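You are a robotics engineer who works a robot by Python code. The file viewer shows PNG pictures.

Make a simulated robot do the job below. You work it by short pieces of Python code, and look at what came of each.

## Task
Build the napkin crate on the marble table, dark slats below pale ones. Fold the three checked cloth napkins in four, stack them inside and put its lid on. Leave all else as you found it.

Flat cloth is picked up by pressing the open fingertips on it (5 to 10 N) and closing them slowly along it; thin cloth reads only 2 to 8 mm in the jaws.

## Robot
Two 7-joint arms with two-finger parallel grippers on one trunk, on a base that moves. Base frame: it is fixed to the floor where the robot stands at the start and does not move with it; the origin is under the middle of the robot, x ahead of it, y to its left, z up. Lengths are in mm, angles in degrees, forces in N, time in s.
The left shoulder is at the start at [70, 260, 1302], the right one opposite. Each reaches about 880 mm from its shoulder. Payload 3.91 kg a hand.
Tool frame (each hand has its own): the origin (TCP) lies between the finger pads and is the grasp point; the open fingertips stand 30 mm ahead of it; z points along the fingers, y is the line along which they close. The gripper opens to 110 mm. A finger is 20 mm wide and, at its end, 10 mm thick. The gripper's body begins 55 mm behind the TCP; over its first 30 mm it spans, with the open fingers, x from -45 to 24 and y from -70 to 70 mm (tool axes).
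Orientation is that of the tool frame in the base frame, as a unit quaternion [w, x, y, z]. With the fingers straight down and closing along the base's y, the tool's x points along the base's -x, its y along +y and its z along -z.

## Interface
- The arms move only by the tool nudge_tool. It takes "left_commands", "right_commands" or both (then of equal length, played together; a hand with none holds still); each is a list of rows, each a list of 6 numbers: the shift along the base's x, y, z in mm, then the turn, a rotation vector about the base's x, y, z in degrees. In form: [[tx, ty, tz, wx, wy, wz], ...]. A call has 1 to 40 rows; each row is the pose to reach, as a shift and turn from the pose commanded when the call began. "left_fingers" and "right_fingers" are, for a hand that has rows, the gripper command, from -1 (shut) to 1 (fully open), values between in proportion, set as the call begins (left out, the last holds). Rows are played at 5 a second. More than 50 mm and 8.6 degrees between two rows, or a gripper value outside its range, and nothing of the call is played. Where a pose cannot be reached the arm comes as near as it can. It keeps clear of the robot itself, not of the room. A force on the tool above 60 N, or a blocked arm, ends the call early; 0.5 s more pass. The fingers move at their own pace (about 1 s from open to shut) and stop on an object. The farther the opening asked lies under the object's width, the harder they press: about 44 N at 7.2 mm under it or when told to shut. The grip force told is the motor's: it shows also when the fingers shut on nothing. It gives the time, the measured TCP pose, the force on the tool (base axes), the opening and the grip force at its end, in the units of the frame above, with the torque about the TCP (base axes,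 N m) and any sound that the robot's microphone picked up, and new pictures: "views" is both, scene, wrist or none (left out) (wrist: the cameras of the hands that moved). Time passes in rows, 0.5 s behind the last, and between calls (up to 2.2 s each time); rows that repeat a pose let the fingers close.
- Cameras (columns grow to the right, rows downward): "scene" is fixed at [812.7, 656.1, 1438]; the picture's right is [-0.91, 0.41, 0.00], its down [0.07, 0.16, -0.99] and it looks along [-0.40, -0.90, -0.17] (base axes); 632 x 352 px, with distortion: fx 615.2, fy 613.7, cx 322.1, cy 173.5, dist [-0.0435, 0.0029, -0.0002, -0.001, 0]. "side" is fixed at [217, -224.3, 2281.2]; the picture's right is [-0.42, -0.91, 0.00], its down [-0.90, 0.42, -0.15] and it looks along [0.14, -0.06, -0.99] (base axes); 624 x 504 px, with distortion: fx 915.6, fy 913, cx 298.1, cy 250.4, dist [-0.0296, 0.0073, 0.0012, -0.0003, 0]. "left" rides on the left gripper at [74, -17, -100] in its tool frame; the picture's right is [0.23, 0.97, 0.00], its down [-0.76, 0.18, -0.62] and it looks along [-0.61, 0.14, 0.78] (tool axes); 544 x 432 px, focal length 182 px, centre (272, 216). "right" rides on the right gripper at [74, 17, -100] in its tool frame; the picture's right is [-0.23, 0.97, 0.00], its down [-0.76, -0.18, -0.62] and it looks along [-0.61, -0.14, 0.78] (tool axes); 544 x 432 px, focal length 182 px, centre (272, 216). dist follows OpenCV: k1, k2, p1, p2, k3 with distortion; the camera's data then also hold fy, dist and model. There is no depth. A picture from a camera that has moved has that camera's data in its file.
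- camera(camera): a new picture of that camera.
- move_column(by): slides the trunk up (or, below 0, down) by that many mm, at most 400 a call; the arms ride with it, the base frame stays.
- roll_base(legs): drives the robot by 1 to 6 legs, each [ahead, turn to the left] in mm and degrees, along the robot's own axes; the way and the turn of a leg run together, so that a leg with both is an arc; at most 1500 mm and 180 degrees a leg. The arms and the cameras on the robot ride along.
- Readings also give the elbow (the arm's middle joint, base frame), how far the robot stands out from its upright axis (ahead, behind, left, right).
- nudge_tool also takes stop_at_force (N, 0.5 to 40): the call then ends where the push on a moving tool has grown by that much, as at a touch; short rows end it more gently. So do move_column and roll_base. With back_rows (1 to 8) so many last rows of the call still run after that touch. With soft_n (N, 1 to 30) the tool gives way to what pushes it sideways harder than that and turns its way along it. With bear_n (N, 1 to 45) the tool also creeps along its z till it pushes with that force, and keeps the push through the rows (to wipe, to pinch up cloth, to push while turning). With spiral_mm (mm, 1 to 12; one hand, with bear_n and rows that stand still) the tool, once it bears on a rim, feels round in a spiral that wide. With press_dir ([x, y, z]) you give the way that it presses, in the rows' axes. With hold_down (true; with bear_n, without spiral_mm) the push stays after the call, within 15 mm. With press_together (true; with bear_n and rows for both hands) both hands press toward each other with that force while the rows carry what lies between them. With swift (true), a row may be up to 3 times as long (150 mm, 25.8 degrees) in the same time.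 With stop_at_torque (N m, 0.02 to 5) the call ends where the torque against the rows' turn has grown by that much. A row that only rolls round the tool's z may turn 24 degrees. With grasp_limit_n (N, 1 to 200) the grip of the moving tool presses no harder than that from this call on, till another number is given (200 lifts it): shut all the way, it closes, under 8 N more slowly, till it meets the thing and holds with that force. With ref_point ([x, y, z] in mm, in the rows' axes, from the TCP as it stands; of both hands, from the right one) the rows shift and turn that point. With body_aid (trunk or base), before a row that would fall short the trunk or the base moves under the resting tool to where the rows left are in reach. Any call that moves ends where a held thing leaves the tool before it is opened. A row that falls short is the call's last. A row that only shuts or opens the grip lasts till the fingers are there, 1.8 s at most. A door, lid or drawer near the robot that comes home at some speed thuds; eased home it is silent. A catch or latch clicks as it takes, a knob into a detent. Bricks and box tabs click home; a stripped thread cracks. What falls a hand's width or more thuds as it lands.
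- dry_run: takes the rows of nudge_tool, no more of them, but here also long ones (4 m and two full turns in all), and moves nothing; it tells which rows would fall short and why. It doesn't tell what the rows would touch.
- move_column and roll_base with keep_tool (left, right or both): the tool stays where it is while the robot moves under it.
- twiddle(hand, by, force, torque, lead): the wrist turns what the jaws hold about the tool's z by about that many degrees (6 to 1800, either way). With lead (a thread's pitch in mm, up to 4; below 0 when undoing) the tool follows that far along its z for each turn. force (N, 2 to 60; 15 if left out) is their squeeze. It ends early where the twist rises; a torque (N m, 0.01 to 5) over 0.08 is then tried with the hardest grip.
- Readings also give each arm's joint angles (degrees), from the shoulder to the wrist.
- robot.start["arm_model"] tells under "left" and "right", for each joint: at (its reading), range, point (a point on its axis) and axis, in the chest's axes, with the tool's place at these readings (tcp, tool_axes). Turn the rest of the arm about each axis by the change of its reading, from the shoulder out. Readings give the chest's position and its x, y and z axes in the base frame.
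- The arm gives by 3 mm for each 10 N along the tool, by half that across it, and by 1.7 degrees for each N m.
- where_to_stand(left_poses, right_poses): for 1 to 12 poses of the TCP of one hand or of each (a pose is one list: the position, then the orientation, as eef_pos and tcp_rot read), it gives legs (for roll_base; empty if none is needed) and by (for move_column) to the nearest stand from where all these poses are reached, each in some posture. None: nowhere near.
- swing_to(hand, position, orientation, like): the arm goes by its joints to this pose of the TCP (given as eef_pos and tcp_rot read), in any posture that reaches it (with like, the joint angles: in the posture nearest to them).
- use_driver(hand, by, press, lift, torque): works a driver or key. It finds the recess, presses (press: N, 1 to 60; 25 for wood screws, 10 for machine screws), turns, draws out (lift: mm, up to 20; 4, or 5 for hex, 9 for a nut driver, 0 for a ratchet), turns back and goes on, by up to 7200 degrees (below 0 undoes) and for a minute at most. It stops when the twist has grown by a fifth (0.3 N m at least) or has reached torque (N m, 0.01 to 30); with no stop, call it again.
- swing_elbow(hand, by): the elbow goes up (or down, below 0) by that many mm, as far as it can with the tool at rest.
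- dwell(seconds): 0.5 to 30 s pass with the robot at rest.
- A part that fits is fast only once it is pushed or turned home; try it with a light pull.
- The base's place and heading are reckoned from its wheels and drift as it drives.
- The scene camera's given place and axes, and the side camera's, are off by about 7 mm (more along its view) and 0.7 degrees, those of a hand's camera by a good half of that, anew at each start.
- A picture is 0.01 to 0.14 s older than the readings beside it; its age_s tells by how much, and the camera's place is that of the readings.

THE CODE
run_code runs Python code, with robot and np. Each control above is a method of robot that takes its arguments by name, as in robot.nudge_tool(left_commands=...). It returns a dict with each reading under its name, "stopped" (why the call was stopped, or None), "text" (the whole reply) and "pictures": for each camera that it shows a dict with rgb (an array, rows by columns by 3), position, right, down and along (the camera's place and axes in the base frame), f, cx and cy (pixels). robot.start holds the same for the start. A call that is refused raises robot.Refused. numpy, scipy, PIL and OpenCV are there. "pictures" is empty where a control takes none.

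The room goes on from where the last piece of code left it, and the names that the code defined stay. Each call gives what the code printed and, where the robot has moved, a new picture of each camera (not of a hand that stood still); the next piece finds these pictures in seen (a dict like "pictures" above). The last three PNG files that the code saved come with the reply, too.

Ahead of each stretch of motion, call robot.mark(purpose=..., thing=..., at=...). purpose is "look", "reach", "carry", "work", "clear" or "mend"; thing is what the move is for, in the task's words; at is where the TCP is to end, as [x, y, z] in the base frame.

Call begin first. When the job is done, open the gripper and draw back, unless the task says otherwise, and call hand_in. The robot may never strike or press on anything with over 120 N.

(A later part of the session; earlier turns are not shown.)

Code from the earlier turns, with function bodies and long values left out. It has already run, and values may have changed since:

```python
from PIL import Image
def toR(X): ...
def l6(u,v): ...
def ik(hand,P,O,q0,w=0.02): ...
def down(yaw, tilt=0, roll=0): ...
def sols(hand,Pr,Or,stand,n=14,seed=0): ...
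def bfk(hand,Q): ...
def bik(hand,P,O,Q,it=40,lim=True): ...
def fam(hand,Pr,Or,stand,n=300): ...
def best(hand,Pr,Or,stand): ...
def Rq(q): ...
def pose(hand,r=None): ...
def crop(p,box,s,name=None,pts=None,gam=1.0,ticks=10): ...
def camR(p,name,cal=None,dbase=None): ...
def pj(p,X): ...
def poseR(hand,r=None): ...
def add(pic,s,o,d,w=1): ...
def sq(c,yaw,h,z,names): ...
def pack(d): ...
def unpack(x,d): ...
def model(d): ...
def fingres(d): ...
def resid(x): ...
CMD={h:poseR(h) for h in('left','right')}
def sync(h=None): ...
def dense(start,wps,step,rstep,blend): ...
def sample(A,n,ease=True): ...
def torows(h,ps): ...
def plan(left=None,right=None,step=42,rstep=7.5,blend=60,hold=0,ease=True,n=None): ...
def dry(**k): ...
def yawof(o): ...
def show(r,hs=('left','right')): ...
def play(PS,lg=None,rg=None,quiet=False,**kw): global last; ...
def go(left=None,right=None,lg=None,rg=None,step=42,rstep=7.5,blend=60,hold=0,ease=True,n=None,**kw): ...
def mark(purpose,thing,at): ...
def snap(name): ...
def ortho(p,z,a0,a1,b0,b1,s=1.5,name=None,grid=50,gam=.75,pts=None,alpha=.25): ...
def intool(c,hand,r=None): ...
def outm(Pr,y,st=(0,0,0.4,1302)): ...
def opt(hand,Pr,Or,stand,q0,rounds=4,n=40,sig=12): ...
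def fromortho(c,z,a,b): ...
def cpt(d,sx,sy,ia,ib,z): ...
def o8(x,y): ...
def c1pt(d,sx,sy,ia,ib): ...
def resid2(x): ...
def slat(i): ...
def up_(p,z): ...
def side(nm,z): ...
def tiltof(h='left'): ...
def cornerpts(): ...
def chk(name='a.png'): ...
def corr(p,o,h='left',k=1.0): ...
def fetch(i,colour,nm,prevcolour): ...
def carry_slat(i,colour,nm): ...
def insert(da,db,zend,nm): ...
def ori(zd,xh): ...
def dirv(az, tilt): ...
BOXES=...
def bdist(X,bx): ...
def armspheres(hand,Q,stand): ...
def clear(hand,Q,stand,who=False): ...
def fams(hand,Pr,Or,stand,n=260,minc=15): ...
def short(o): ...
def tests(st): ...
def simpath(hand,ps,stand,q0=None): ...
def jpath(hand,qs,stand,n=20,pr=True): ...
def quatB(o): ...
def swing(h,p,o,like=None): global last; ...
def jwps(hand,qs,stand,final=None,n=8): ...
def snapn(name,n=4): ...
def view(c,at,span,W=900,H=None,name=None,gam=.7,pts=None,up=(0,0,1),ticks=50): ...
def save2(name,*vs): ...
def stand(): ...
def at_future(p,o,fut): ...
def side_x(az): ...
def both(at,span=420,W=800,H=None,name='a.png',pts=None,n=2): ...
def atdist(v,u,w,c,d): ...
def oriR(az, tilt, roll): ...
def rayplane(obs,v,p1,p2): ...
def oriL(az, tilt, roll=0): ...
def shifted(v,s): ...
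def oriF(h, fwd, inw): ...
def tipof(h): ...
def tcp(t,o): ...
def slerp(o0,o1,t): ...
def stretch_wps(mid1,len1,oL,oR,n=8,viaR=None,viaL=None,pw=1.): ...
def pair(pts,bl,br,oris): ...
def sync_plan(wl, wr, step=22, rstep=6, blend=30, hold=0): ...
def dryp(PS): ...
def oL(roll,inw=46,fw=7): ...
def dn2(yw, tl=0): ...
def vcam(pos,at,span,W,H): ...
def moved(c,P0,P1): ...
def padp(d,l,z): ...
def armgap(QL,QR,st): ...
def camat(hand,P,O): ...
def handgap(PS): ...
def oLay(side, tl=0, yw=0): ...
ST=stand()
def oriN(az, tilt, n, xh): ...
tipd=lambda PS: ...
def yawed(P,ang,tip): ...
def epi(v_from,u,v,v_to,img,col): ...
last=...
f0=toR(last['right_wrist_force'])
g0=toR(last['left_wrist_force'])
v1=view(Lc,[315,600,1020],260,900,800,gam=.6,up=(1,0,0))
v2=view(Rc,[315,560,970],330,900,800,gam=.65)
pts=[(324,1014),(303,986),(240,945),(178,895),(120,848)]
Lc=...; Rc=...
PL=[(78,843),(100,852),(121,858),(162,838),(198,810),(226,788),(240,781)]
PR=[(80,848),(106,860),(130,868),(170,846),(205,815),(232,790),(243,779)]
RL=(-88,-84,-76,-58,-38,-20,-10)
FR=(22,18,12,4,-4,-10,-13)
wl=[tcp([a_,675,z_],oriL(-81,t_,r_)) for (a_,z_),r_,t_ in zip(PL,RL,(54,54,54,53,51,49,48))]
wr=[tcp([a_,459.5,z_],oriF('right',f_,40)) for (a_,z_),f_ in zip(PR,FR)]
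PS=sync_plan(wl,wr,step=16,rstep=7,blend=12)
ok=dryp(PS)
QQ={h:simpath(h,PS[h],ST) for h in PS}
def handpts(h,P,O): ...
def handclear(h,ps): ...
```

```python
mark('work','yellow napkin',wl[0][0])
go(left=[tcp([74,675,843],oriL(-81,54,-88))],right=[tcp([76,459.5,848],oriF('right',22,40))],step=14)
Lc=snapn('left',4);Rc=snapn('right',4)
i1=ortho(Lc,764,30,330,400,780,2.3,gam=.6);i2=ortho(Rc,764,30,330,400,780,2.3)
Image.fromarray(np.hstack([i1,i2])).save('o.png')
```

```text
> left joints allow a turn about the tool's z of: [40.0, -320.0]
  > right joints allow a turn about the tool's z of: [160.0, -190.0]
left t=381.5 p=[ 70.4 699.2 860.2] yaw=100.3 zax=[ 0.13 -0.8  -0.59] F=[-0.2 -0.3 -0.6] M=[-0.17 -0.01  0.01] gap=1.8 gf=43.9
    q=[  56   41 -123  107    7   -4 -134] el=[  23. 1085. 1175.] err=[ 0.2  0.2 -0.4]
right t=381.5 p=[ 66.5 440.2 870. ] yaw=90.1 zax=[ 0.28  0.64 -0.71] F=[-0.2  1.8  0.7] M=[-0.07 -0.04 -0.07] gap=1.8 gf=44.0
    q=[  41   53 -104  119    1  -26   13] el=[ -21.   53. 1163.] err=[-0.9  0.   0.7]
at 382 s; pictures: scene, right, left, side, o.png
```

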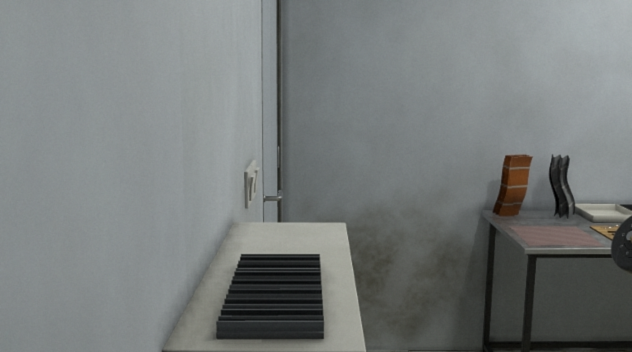

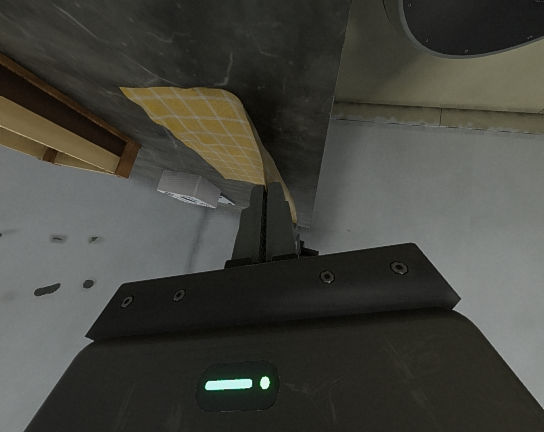

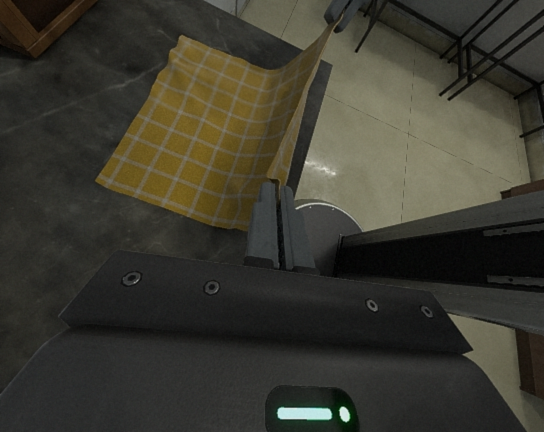

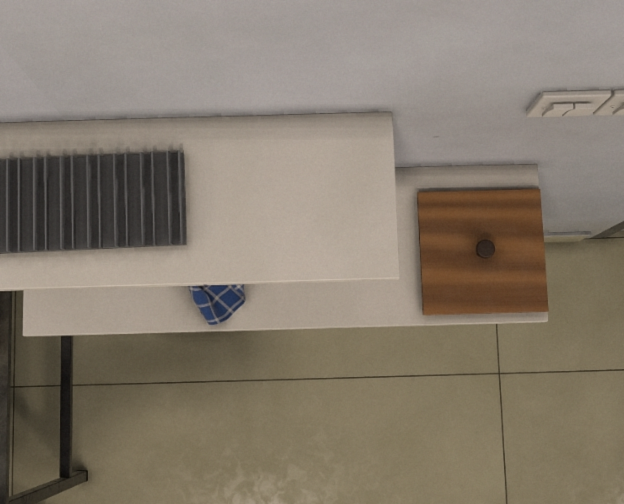

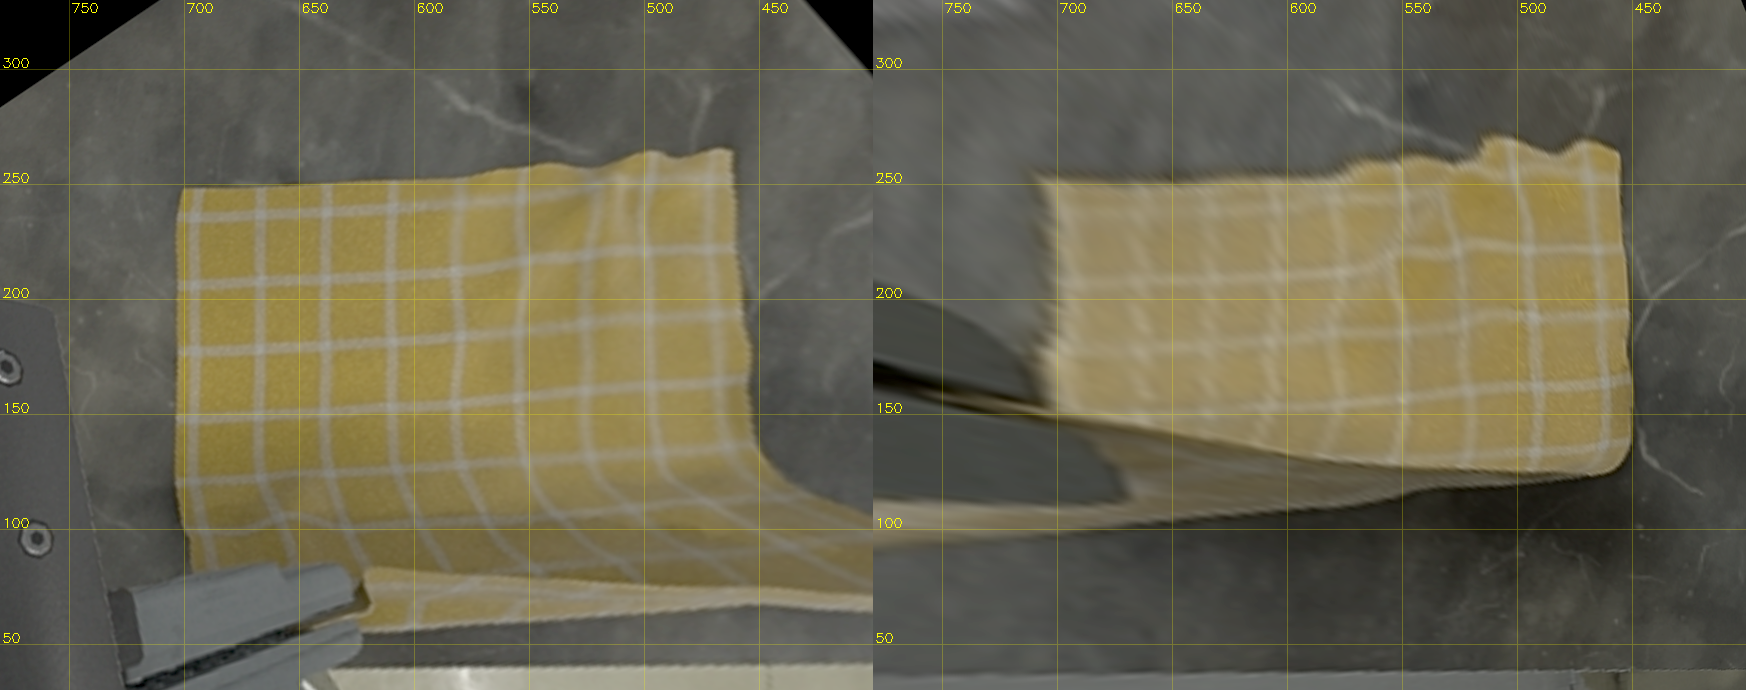

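```python
PL=[(94,675,851),(113,675,856),(154,675.5,837),(190,676,810),(219,676.5,789),(235,677,782)];PR=[(104,459.5,859),(128,460,866),(168,460.5,845),(203,461,814),(230,461.5,791),(244,462,780)]
RL=(-84,-76,-60,-44,-30,-22);FR=(18,12,4,-4,-10,-13)
wl=[tcp(p_,oriL(a_,t_,r_)) for p_,r_,t_,a_ in zip(PL,RL,(54,54,53,52,51,50),(-81,-81,-80,-80,-79,-79))]
wr=[tcp(p_,oriF('right',f_,40)) for p_,f_ in zip(PR,FR)]
PS=sync_plan(wl,wr,step=16,rstep=7,blend=12)
print([handclear(h,PS[h]) for h in PS],tipd(PS))
if dryp(PS):
    mark('work','yellow napkin',wl[-1][0])
    play(PS)
    Lc=snapn('left',4);Rc=snapn('right',4)
    i1=ortho(Lc,766,70,330,400,780,2.3,gam=.6);i2=ortho(Rc,766,70,330,400,780,2.3)
    Image.fromarray(np.hstack([i1,i2])).save('o.png')
    v1=view(Rc,[200,465,770],190,900,700,gam=.65);v3=view(Lc,[200,690,770],190,900,700,gam=.6);save2('a.png',v3,v1)
```

```text
[{'table': 11, 'box': 20}, {'crate': 44}] [215, 215, 215, 215, 215, 215, 215, 215, 215, 215, 215, 215, 215, 215, 215]
15 rows: every row is in reach
  > left joints allow a turn about the tool's z of: [130.0, -320.0]
  > right joints allow a turn about the tool's z of: [180.0, -250.0]
left t=385.0 p=[230.2 699.4 801.1] yaw=159.1 zax=[ 0.14 -0.75 -0.65] F=[-0.4  0.5 -0.5] M=[-0.1  -0.09 -0.02] gap=1.8 gf=43.9
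    q=[  53   28 -105   70  -12   15  -66] el=[  56. 1009. 1140.] err=[-0.5 -0.1 -0.2]
right t=385.0 p=[248.8 442.2 803.6] yaw=89.8 zax=[-0.17  0.64 -0.75] F=[0.2 1.1 0.3] M=[-0.11 -0.04  0.05] gap=1.8 gf=44.1
    q=[  59   24 -105   54  -37   32   42] el=[ 114.  212. 1169.] err=[-0.4 -0.5  1.2]
at 385 s; pictures: scene, right, left, side, o.png, a.png
```

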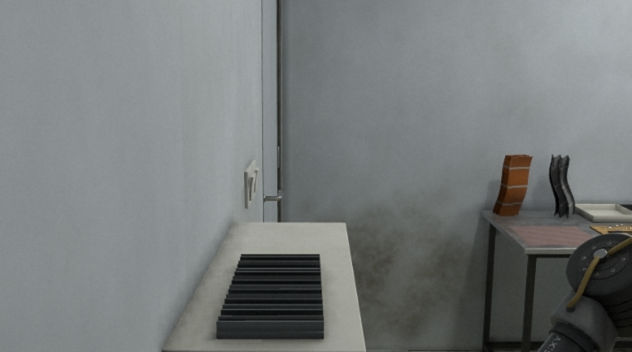

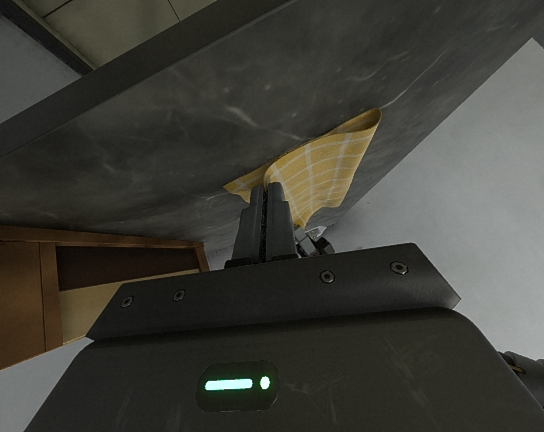

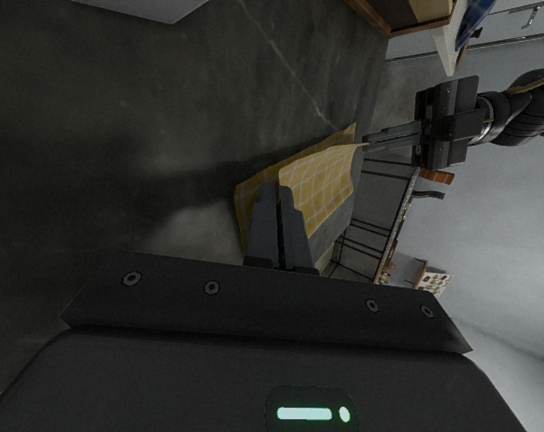

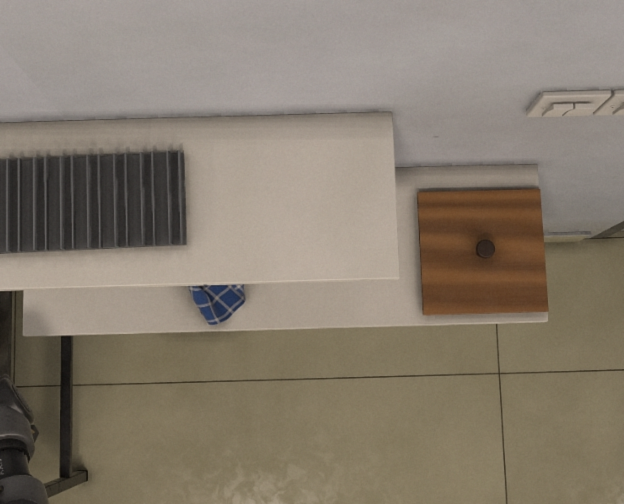

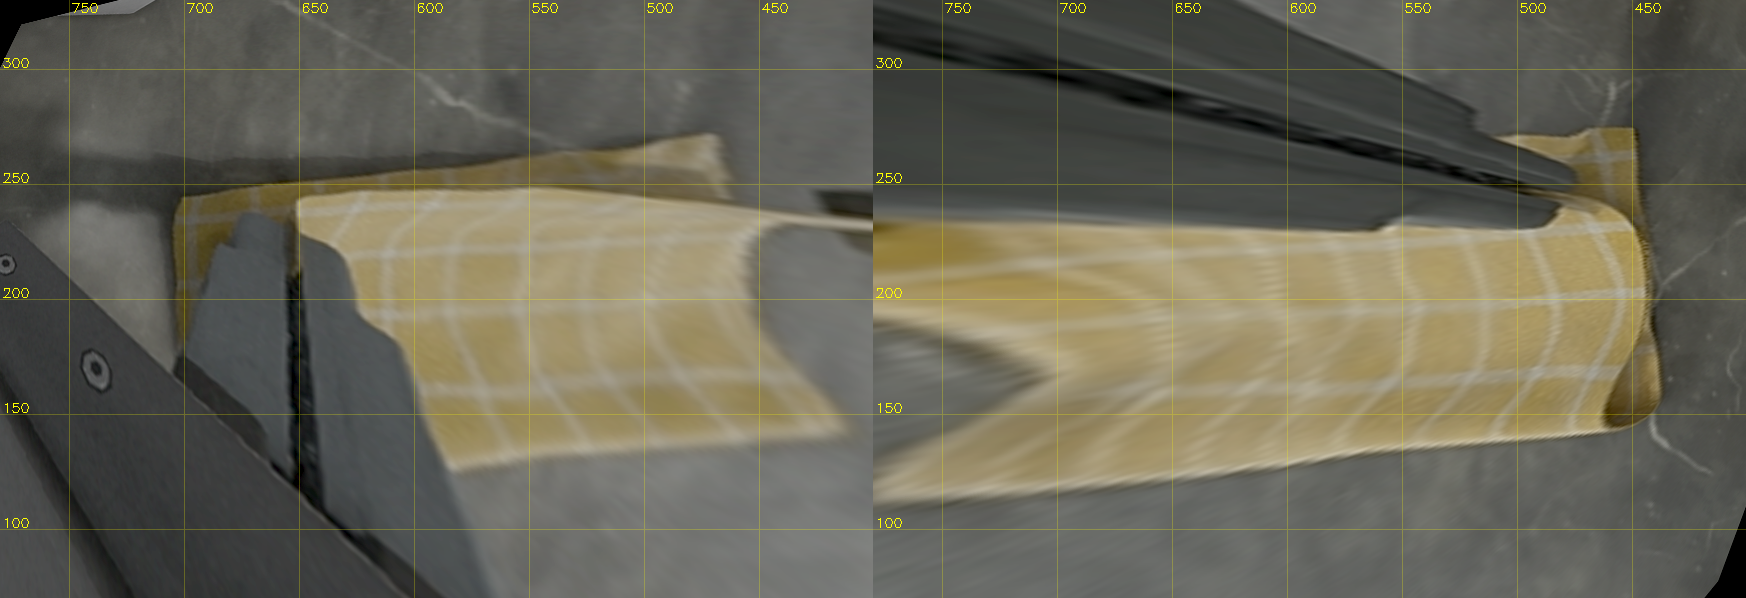

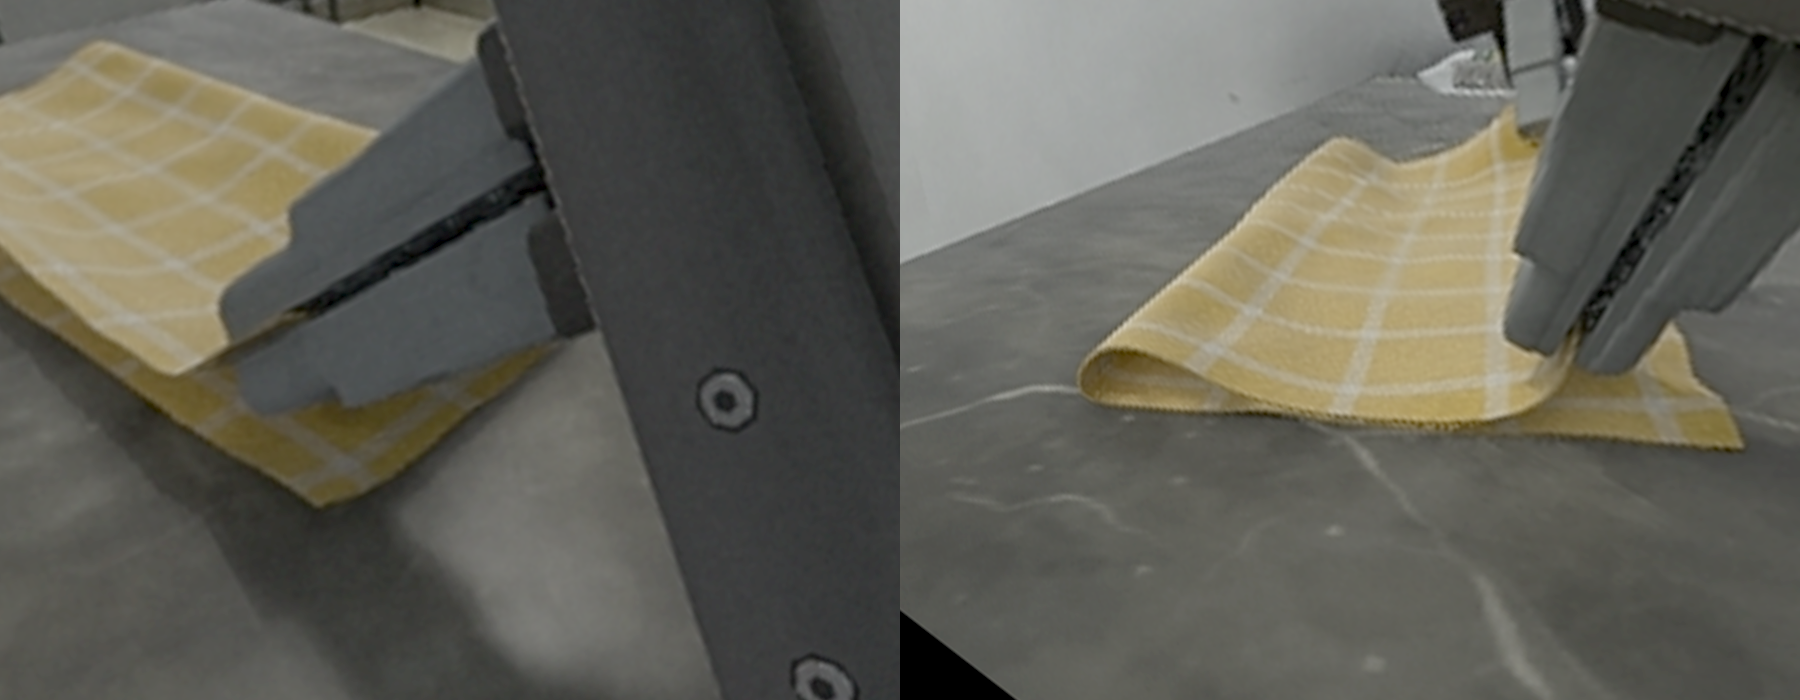

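```python
oR_=CMD['right'][1];oL_=CMD['left'][1]
PRs=[tcp(p_,oR_) for p_ in [(250,462,779),(255,460,779),(262,454,782),(270,445,788),(276,434,798),(278,424,812)]]
PLs=[tcp(p_,oL_) for p_ in [(236,678,782),(237,680,782),(237,688,784),(236,700,788),(234,713,795),(230,723,806)]]
PS={'left':PLs,'right':PRs};print([handclear(h,PS[h]) for h in PS])
if dryp(PS):
    mark('clear','yellow napkin',PRs[-1][0])
    play(PS,lg=13,rg=16,quiet=True)
    hov=tcp([196,580,850],dn2(6,2))
    wl=[tcp([215,705,850],oriL(-72,38,-35)),hov]
    wr=[tcp([250,400,860],oriR(75,50,60)),tcp([150,385,900],oriR(45,66,5))]
    PS=plan(left=wl,right=wr,step=32,blend=40);print([handclear(h,PS[h]) for h in PS],min(handgap(PS)))
    if dryp(PS):
        mark('reach','yellow napkin',hov[0])
        play(PS,lg=40,rg=75)
        Lc=snapn('left',4);Rc=snapn('right',4)
        i1=ortho(Lc,766,70,330,400,780,2.3,gam=.6);v1=view(Rc,[200,560,770],330,874,598,gam=.65)
        Image.fromarray(np.hstack([i1,v1['img'][:i1.shape[0]]])).save('o.png')
```

```text
[{'table': 11, 'box': 19}, {'lower': 43, 'table': 49, 'crate': 28}]
6 rows: every row is in reach
[{'table': 47}, {'crate': 49}] 117
13 rows: every row is in reach
  > left joints allow a turn about the tool's z of: [190.0, -190.0]
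  > right joints allow a turn about the tool's z of: [210.0, -130.0]
left t=390.0 p=[194.2 580.  880. ] yaw=-174.1 zax=[ 0.04  0.01 -1.  ] F=[-0.3  1.  -0.3] M=[-0.15 -0.04 -0.01] gap=39.5 gf=0.0
    q=[  71   -6 -106   72  -70  -16   -8] el=[ 142.  793. 1228.] err=[-0.7  0.1  0. ]
right t=390.0 p=[130.2 364.2 913.2] yaw=123.2 zax=[ 0.65  0.64 -0.41] F=[-0.   0.5  1.5] M=[-0.14  0.12 -0.05] gap=74.9 gf=0.1
    q=[  34   60 -106  114   35   -9  -42] el=[ -70.   19. 1177.] err=[-0.4 -1.4  1. ]
at 390 s; pictures: scene, right, left, side, o.png
```

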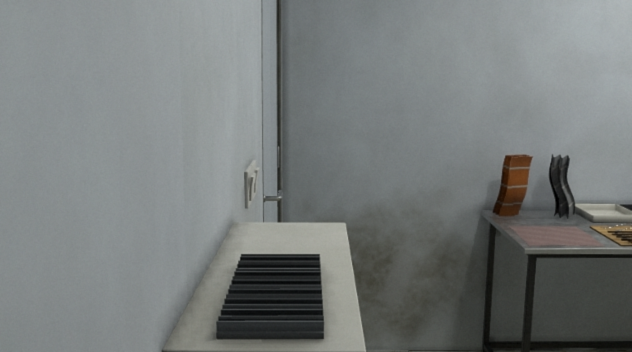

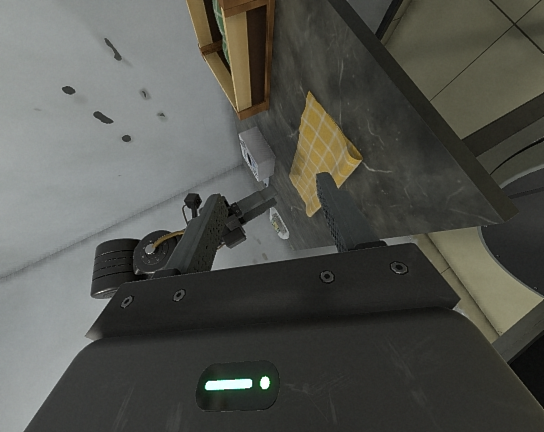

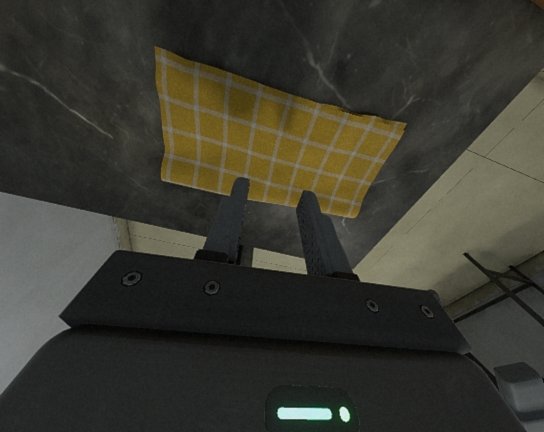

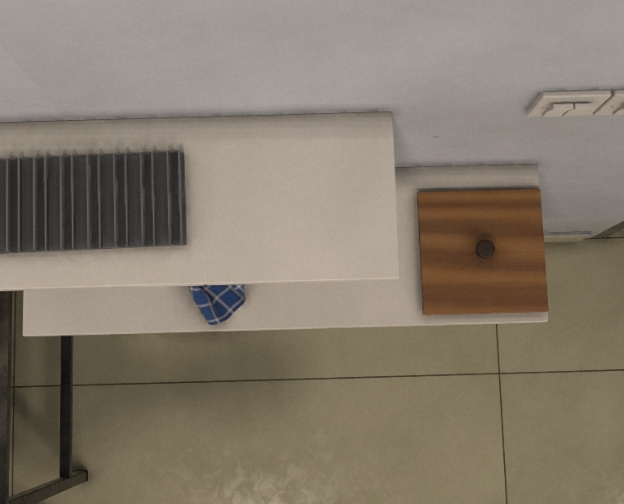

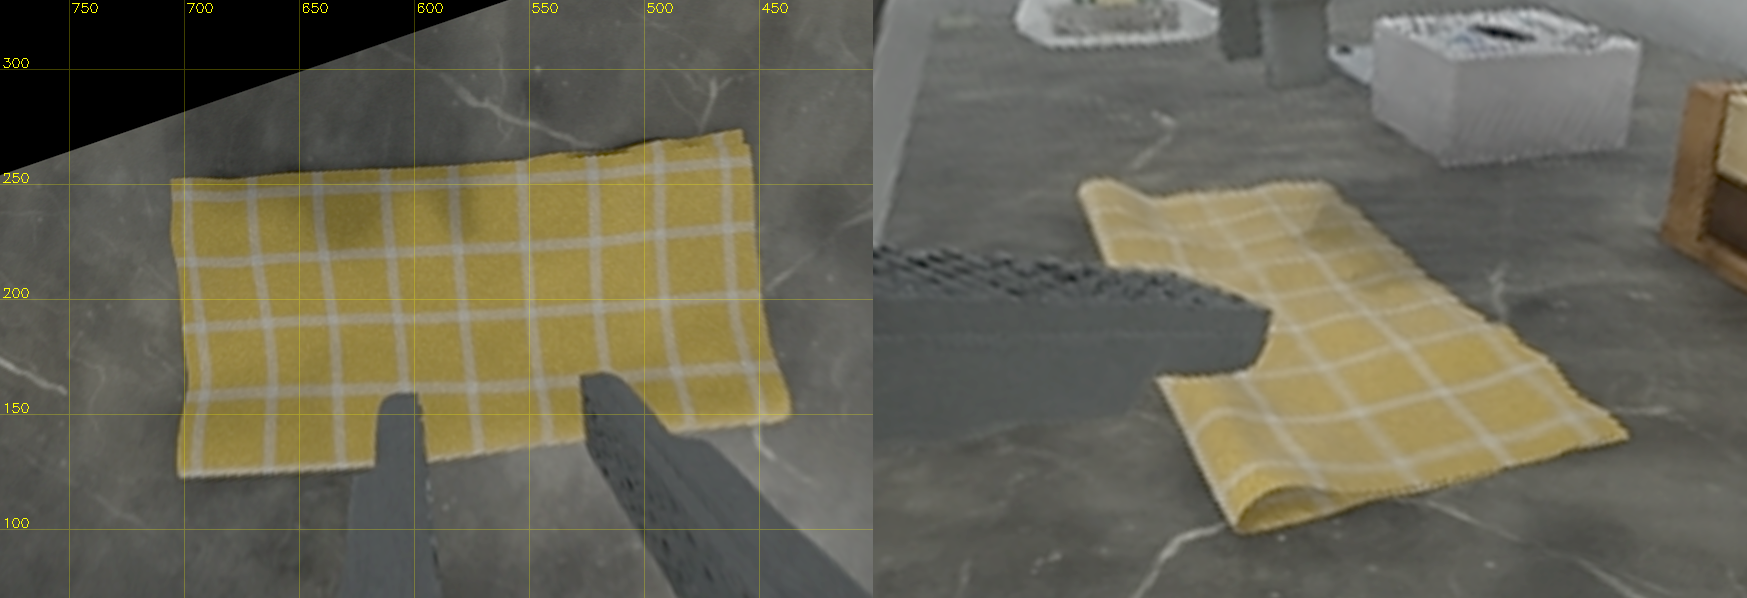

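```python
oP=dn2(4.4,2);cP=np.array([198,575.5,0])
mark('reach','yellow napkin',tcp(cP+[0,0,765],oP)[0])
go(left=[tcp(cP+[0,0,800],oP),tcp(cP+[0,0,767],oP)],step=26,blend=20,quiet=True)
mark('work','yellow napkin',tcp(cP+[0,0,765],oP)[0])
go(left=[CMD['left']],n=1,hold=3,bear_n=8,quiet=True)
go(left=[CMD['left']],n=1,hold=9,bear_n=8,lg=0,grasp_limit_n=7)
Lc=snapn('left',3);Rc=snapn('right',3)
i1=ortho(Lc,766,70,330,400,780,2.3,gam=.6);v1=view(Rc,[200,570,770],260,874,598,gam=.65)
Image.fromarray(np.hstack([i1,v1['img'][:i1.shape[0]]])).save('o.png')
```

```text
> left joints allow a turn about the tool's z of: [170.0, -270.0]
left t=397.1 p=[197.7 574.9 791.5] yaw=-175.7 zax=[ 0.03  0.   -1.  ] F=[-0.6  0.5  7.8] M=[-0.08  0.06 -0.01] gap=1.8 gf=26.7
    q=[  62  -11 -113   52  -59  -13  -22] el=[ 111.  759. 1177.] err=[ 0.1 -0.2  0. ]
at 397 s; pictures: scene, left, side, o.png
```

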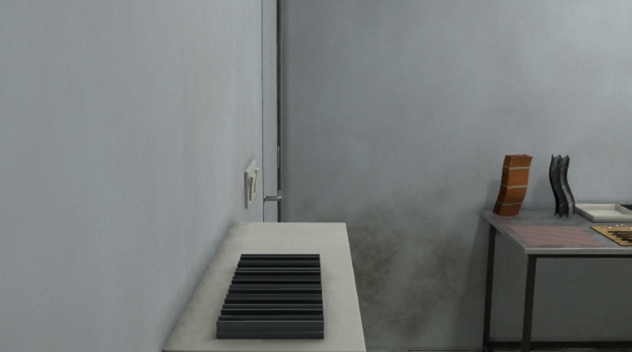

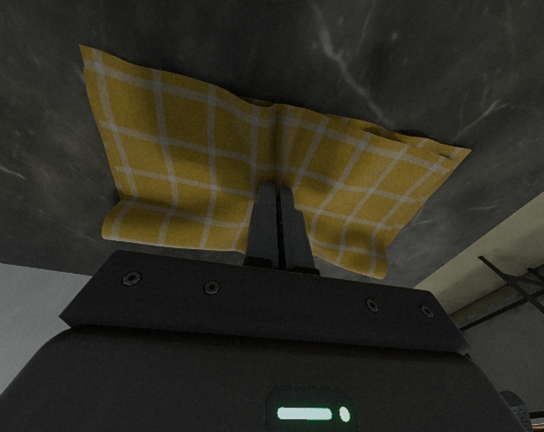

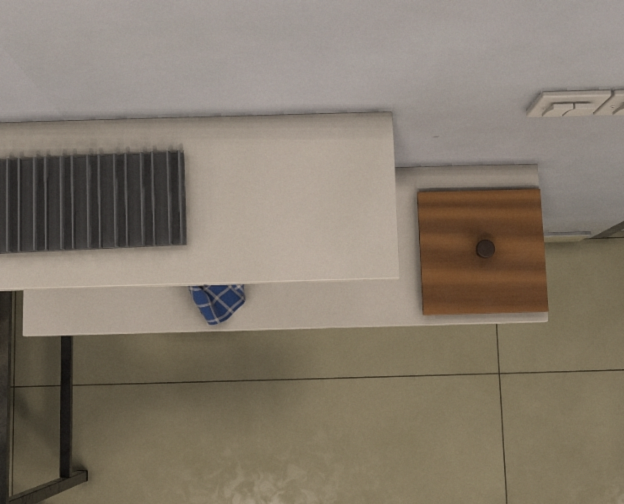

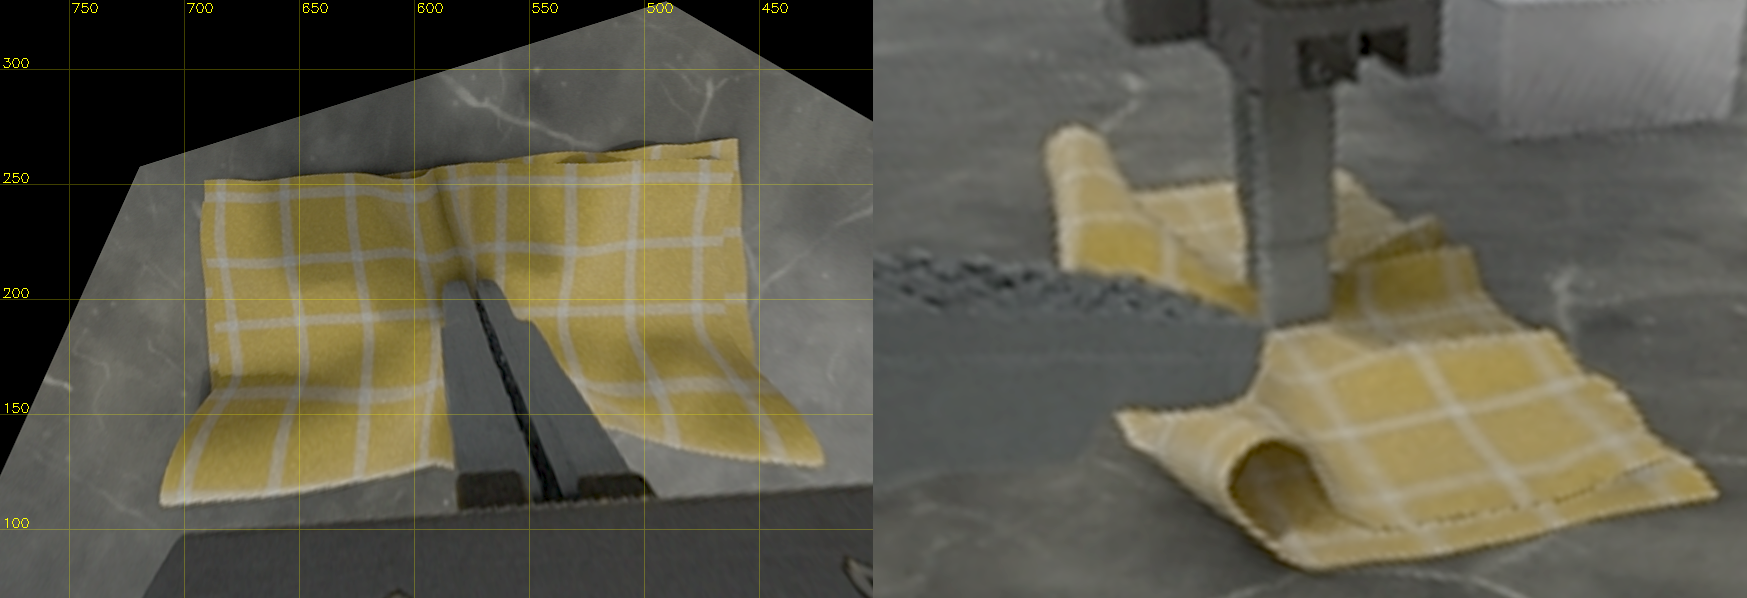

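```python
go(left=[tcp(cP+[0,0,832],oP)],step=12,lg=0,grasp_limit_n=200,ease=False,quiet=True);sync('left')
Lc=snapn('left',3);Rc=snapn('right',3)
v0=view(Lc,[200,575,790],260,900,700,gam=.6,up=(1,0,0));v1=view(Rc,[200,570,795],260,900,700,gam=.65);save2('a.png',v0,v1)
```

```text
at 399 s; pictures: scene, left, side, a.png
```

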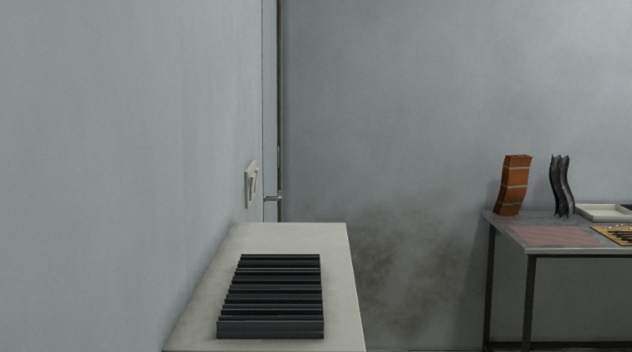

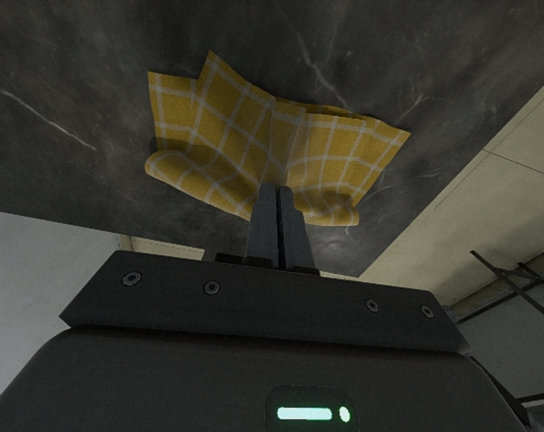

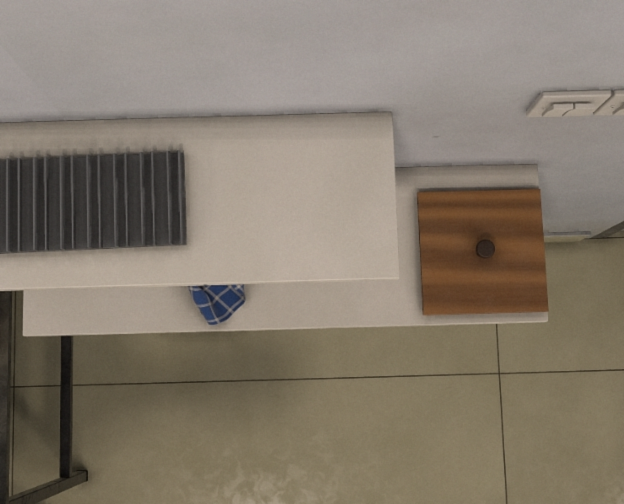

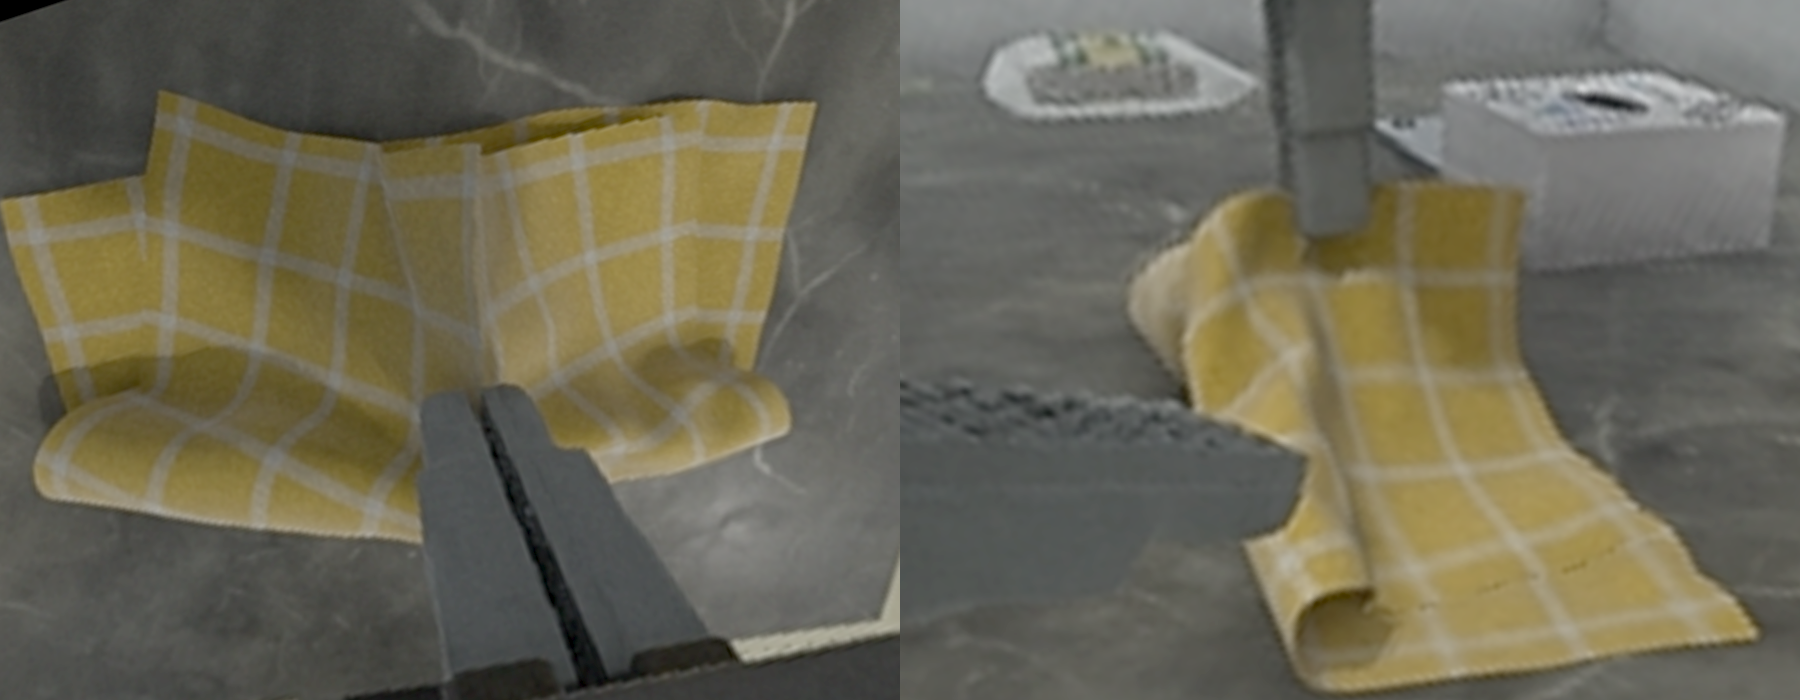

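```python
mark('mend','yellow napkin',tcp(cP+[0,0,765],oP)[0])
go(left=[tcp(cP+[0,0,766],oP)],step=14,quiet=True)
Lc=snapn('left',3);Rc=snapn('right',3)
i1=ortho(Lc,766,70,330,400,780,2.3,gam=.6);v1=view(Rc,[200,570,770],260,874,598,gam=.65)
Image.fromarray(np.hstack([i1,v1['img'][:i1.shape[0]]])).save('o.png')
```

```text
at 401 s; pictures: scene, left, side, o.png
```

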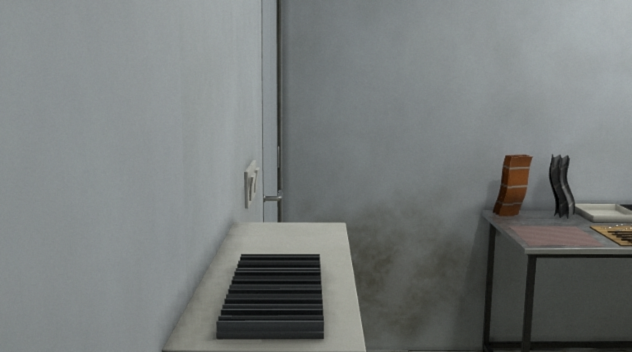

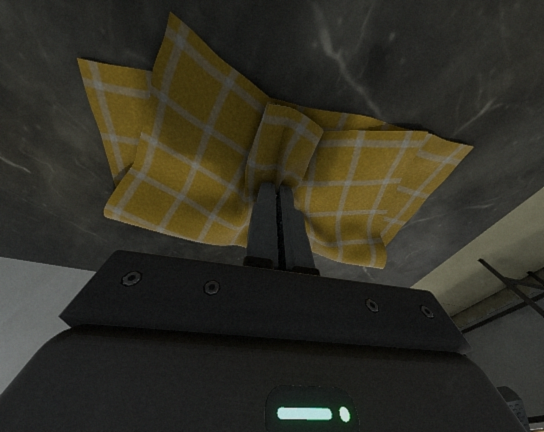

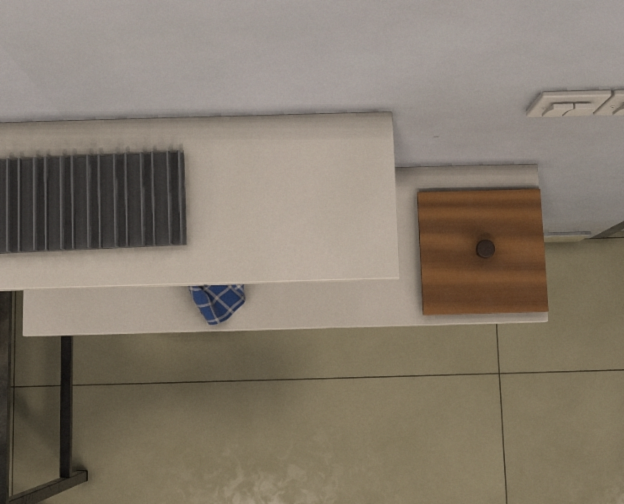

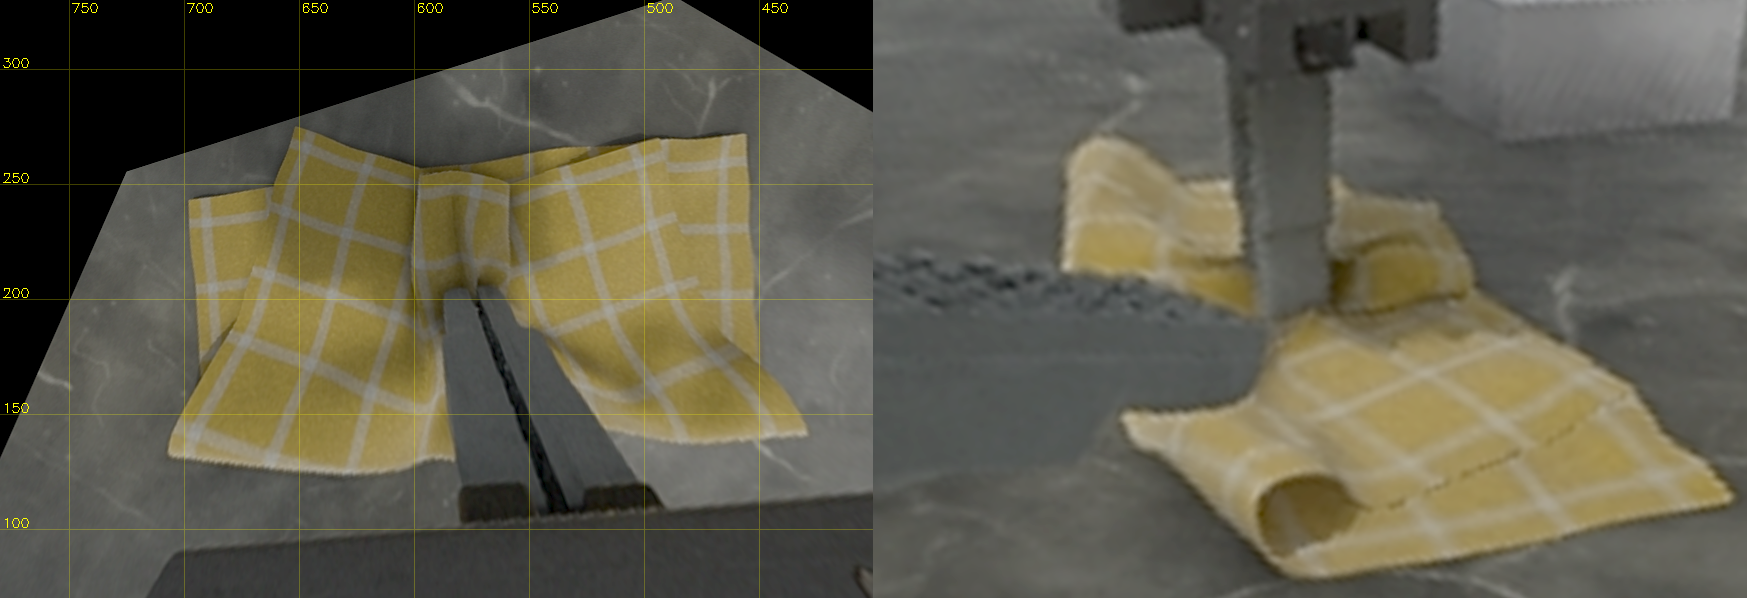

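```python
go(left=[CMD['left']],n=1,hold=3,bear_n=6,quiet=True)
go(left=[CMD['left']],n=1,hold=4,bear_n=6,lg=44)
Lc=snapn('left',3);Rc=snapn('right',3)
i1=ortho(Lc,766,70,330,400,780,2.3,gam=.6);v1=view(Rc,[200,570,770],260,874,598,gam=.65)
Image.fromarray(np.hstack([i1,v1['img'][:i1.shape[0]]])).save('o.png')
```

```text
> left joints allow a turn about the tool's z of: [170.0, -270.0]
left t=403.7 p=[196.6 573.8 791.6] yaw=-175.5 zax=[ 0.04  0.01 -1.  ] F=[-0.5 -0.2  5.4] M=[-0.04  0.04  0.  ] gap=43.0 gf=0.0
    q=[  62  -11 -112   52  -60  -14  -22] el=[ 109.  760. 1175.] err=[-0.3 -0.8  0.1]
at 404 s; pictures: scene, left, side, o.png
```

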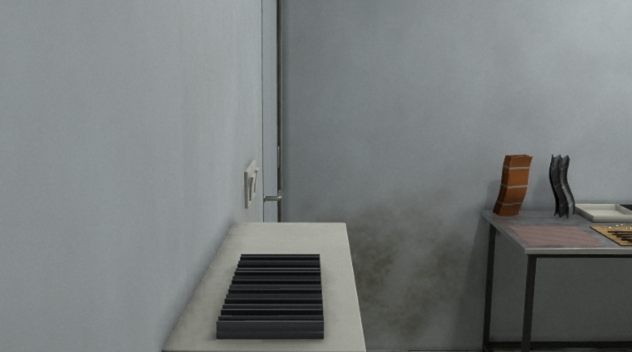

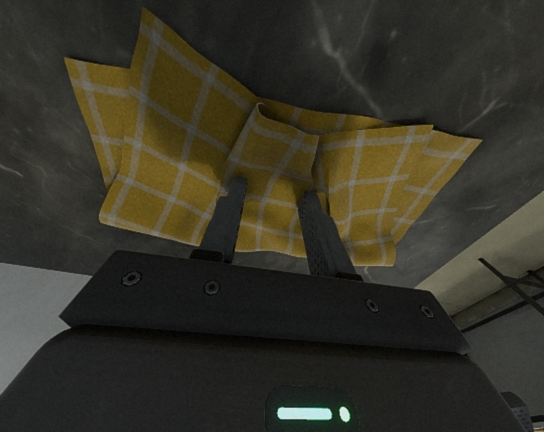

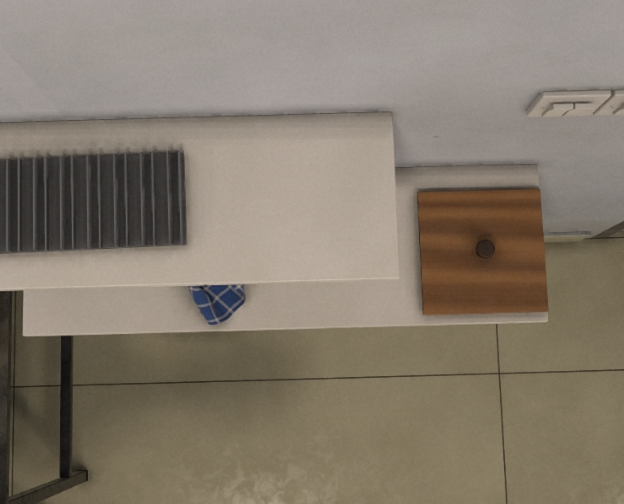

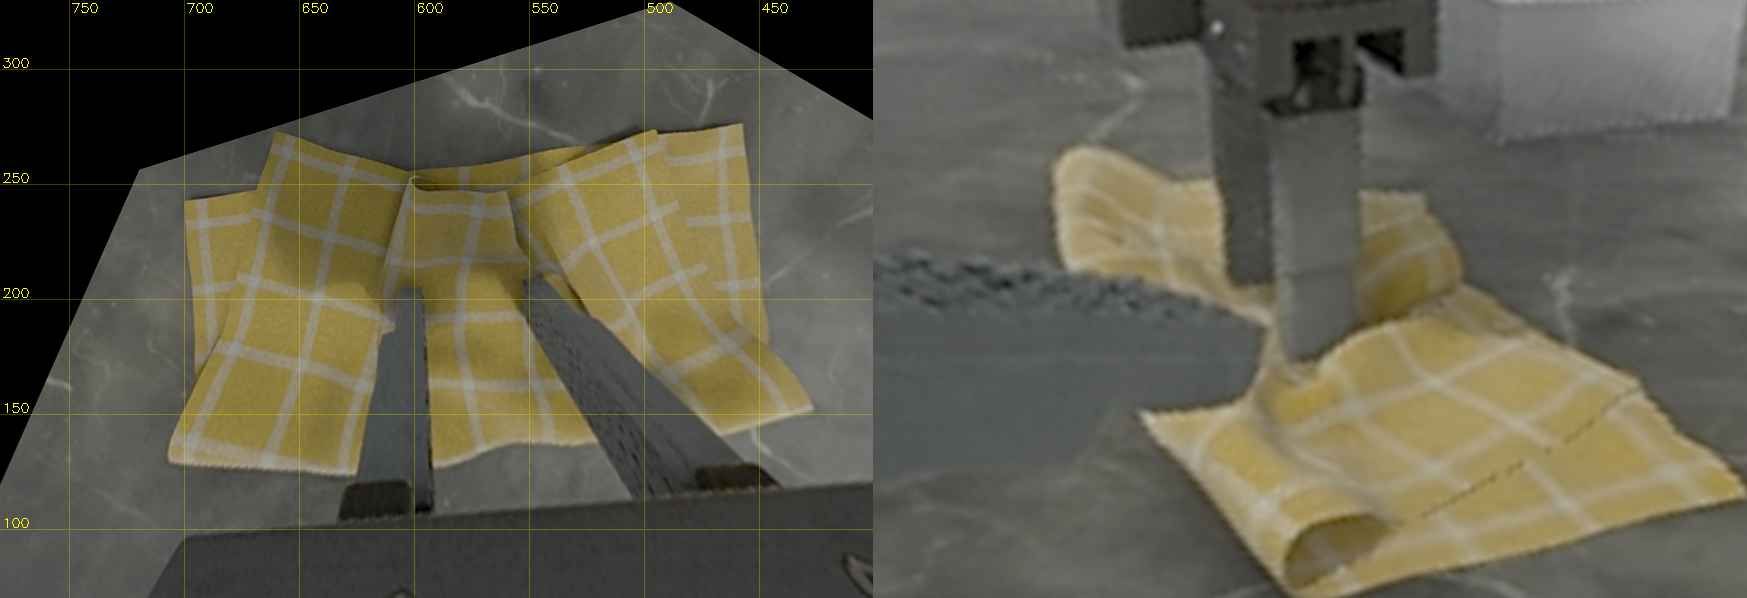

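```python
mark('mend','yellow napkin',tcp([233,581,765],oP)[0])
go(left=[tcp([198,575,790],oP),tcp([216,578,797],oP),tcp([233,580,790],oP)],step=14,blend=10,quiet=True);sync('left')
Lc=snapn('left',3);ortho(Lc,768,110,310,420,740,3,'o.png',gam=.6);print(tipof('left'))
```

```text
[232.94 580.53 787.92]
at 405 s; pictures: scene, left, side, o.png
```

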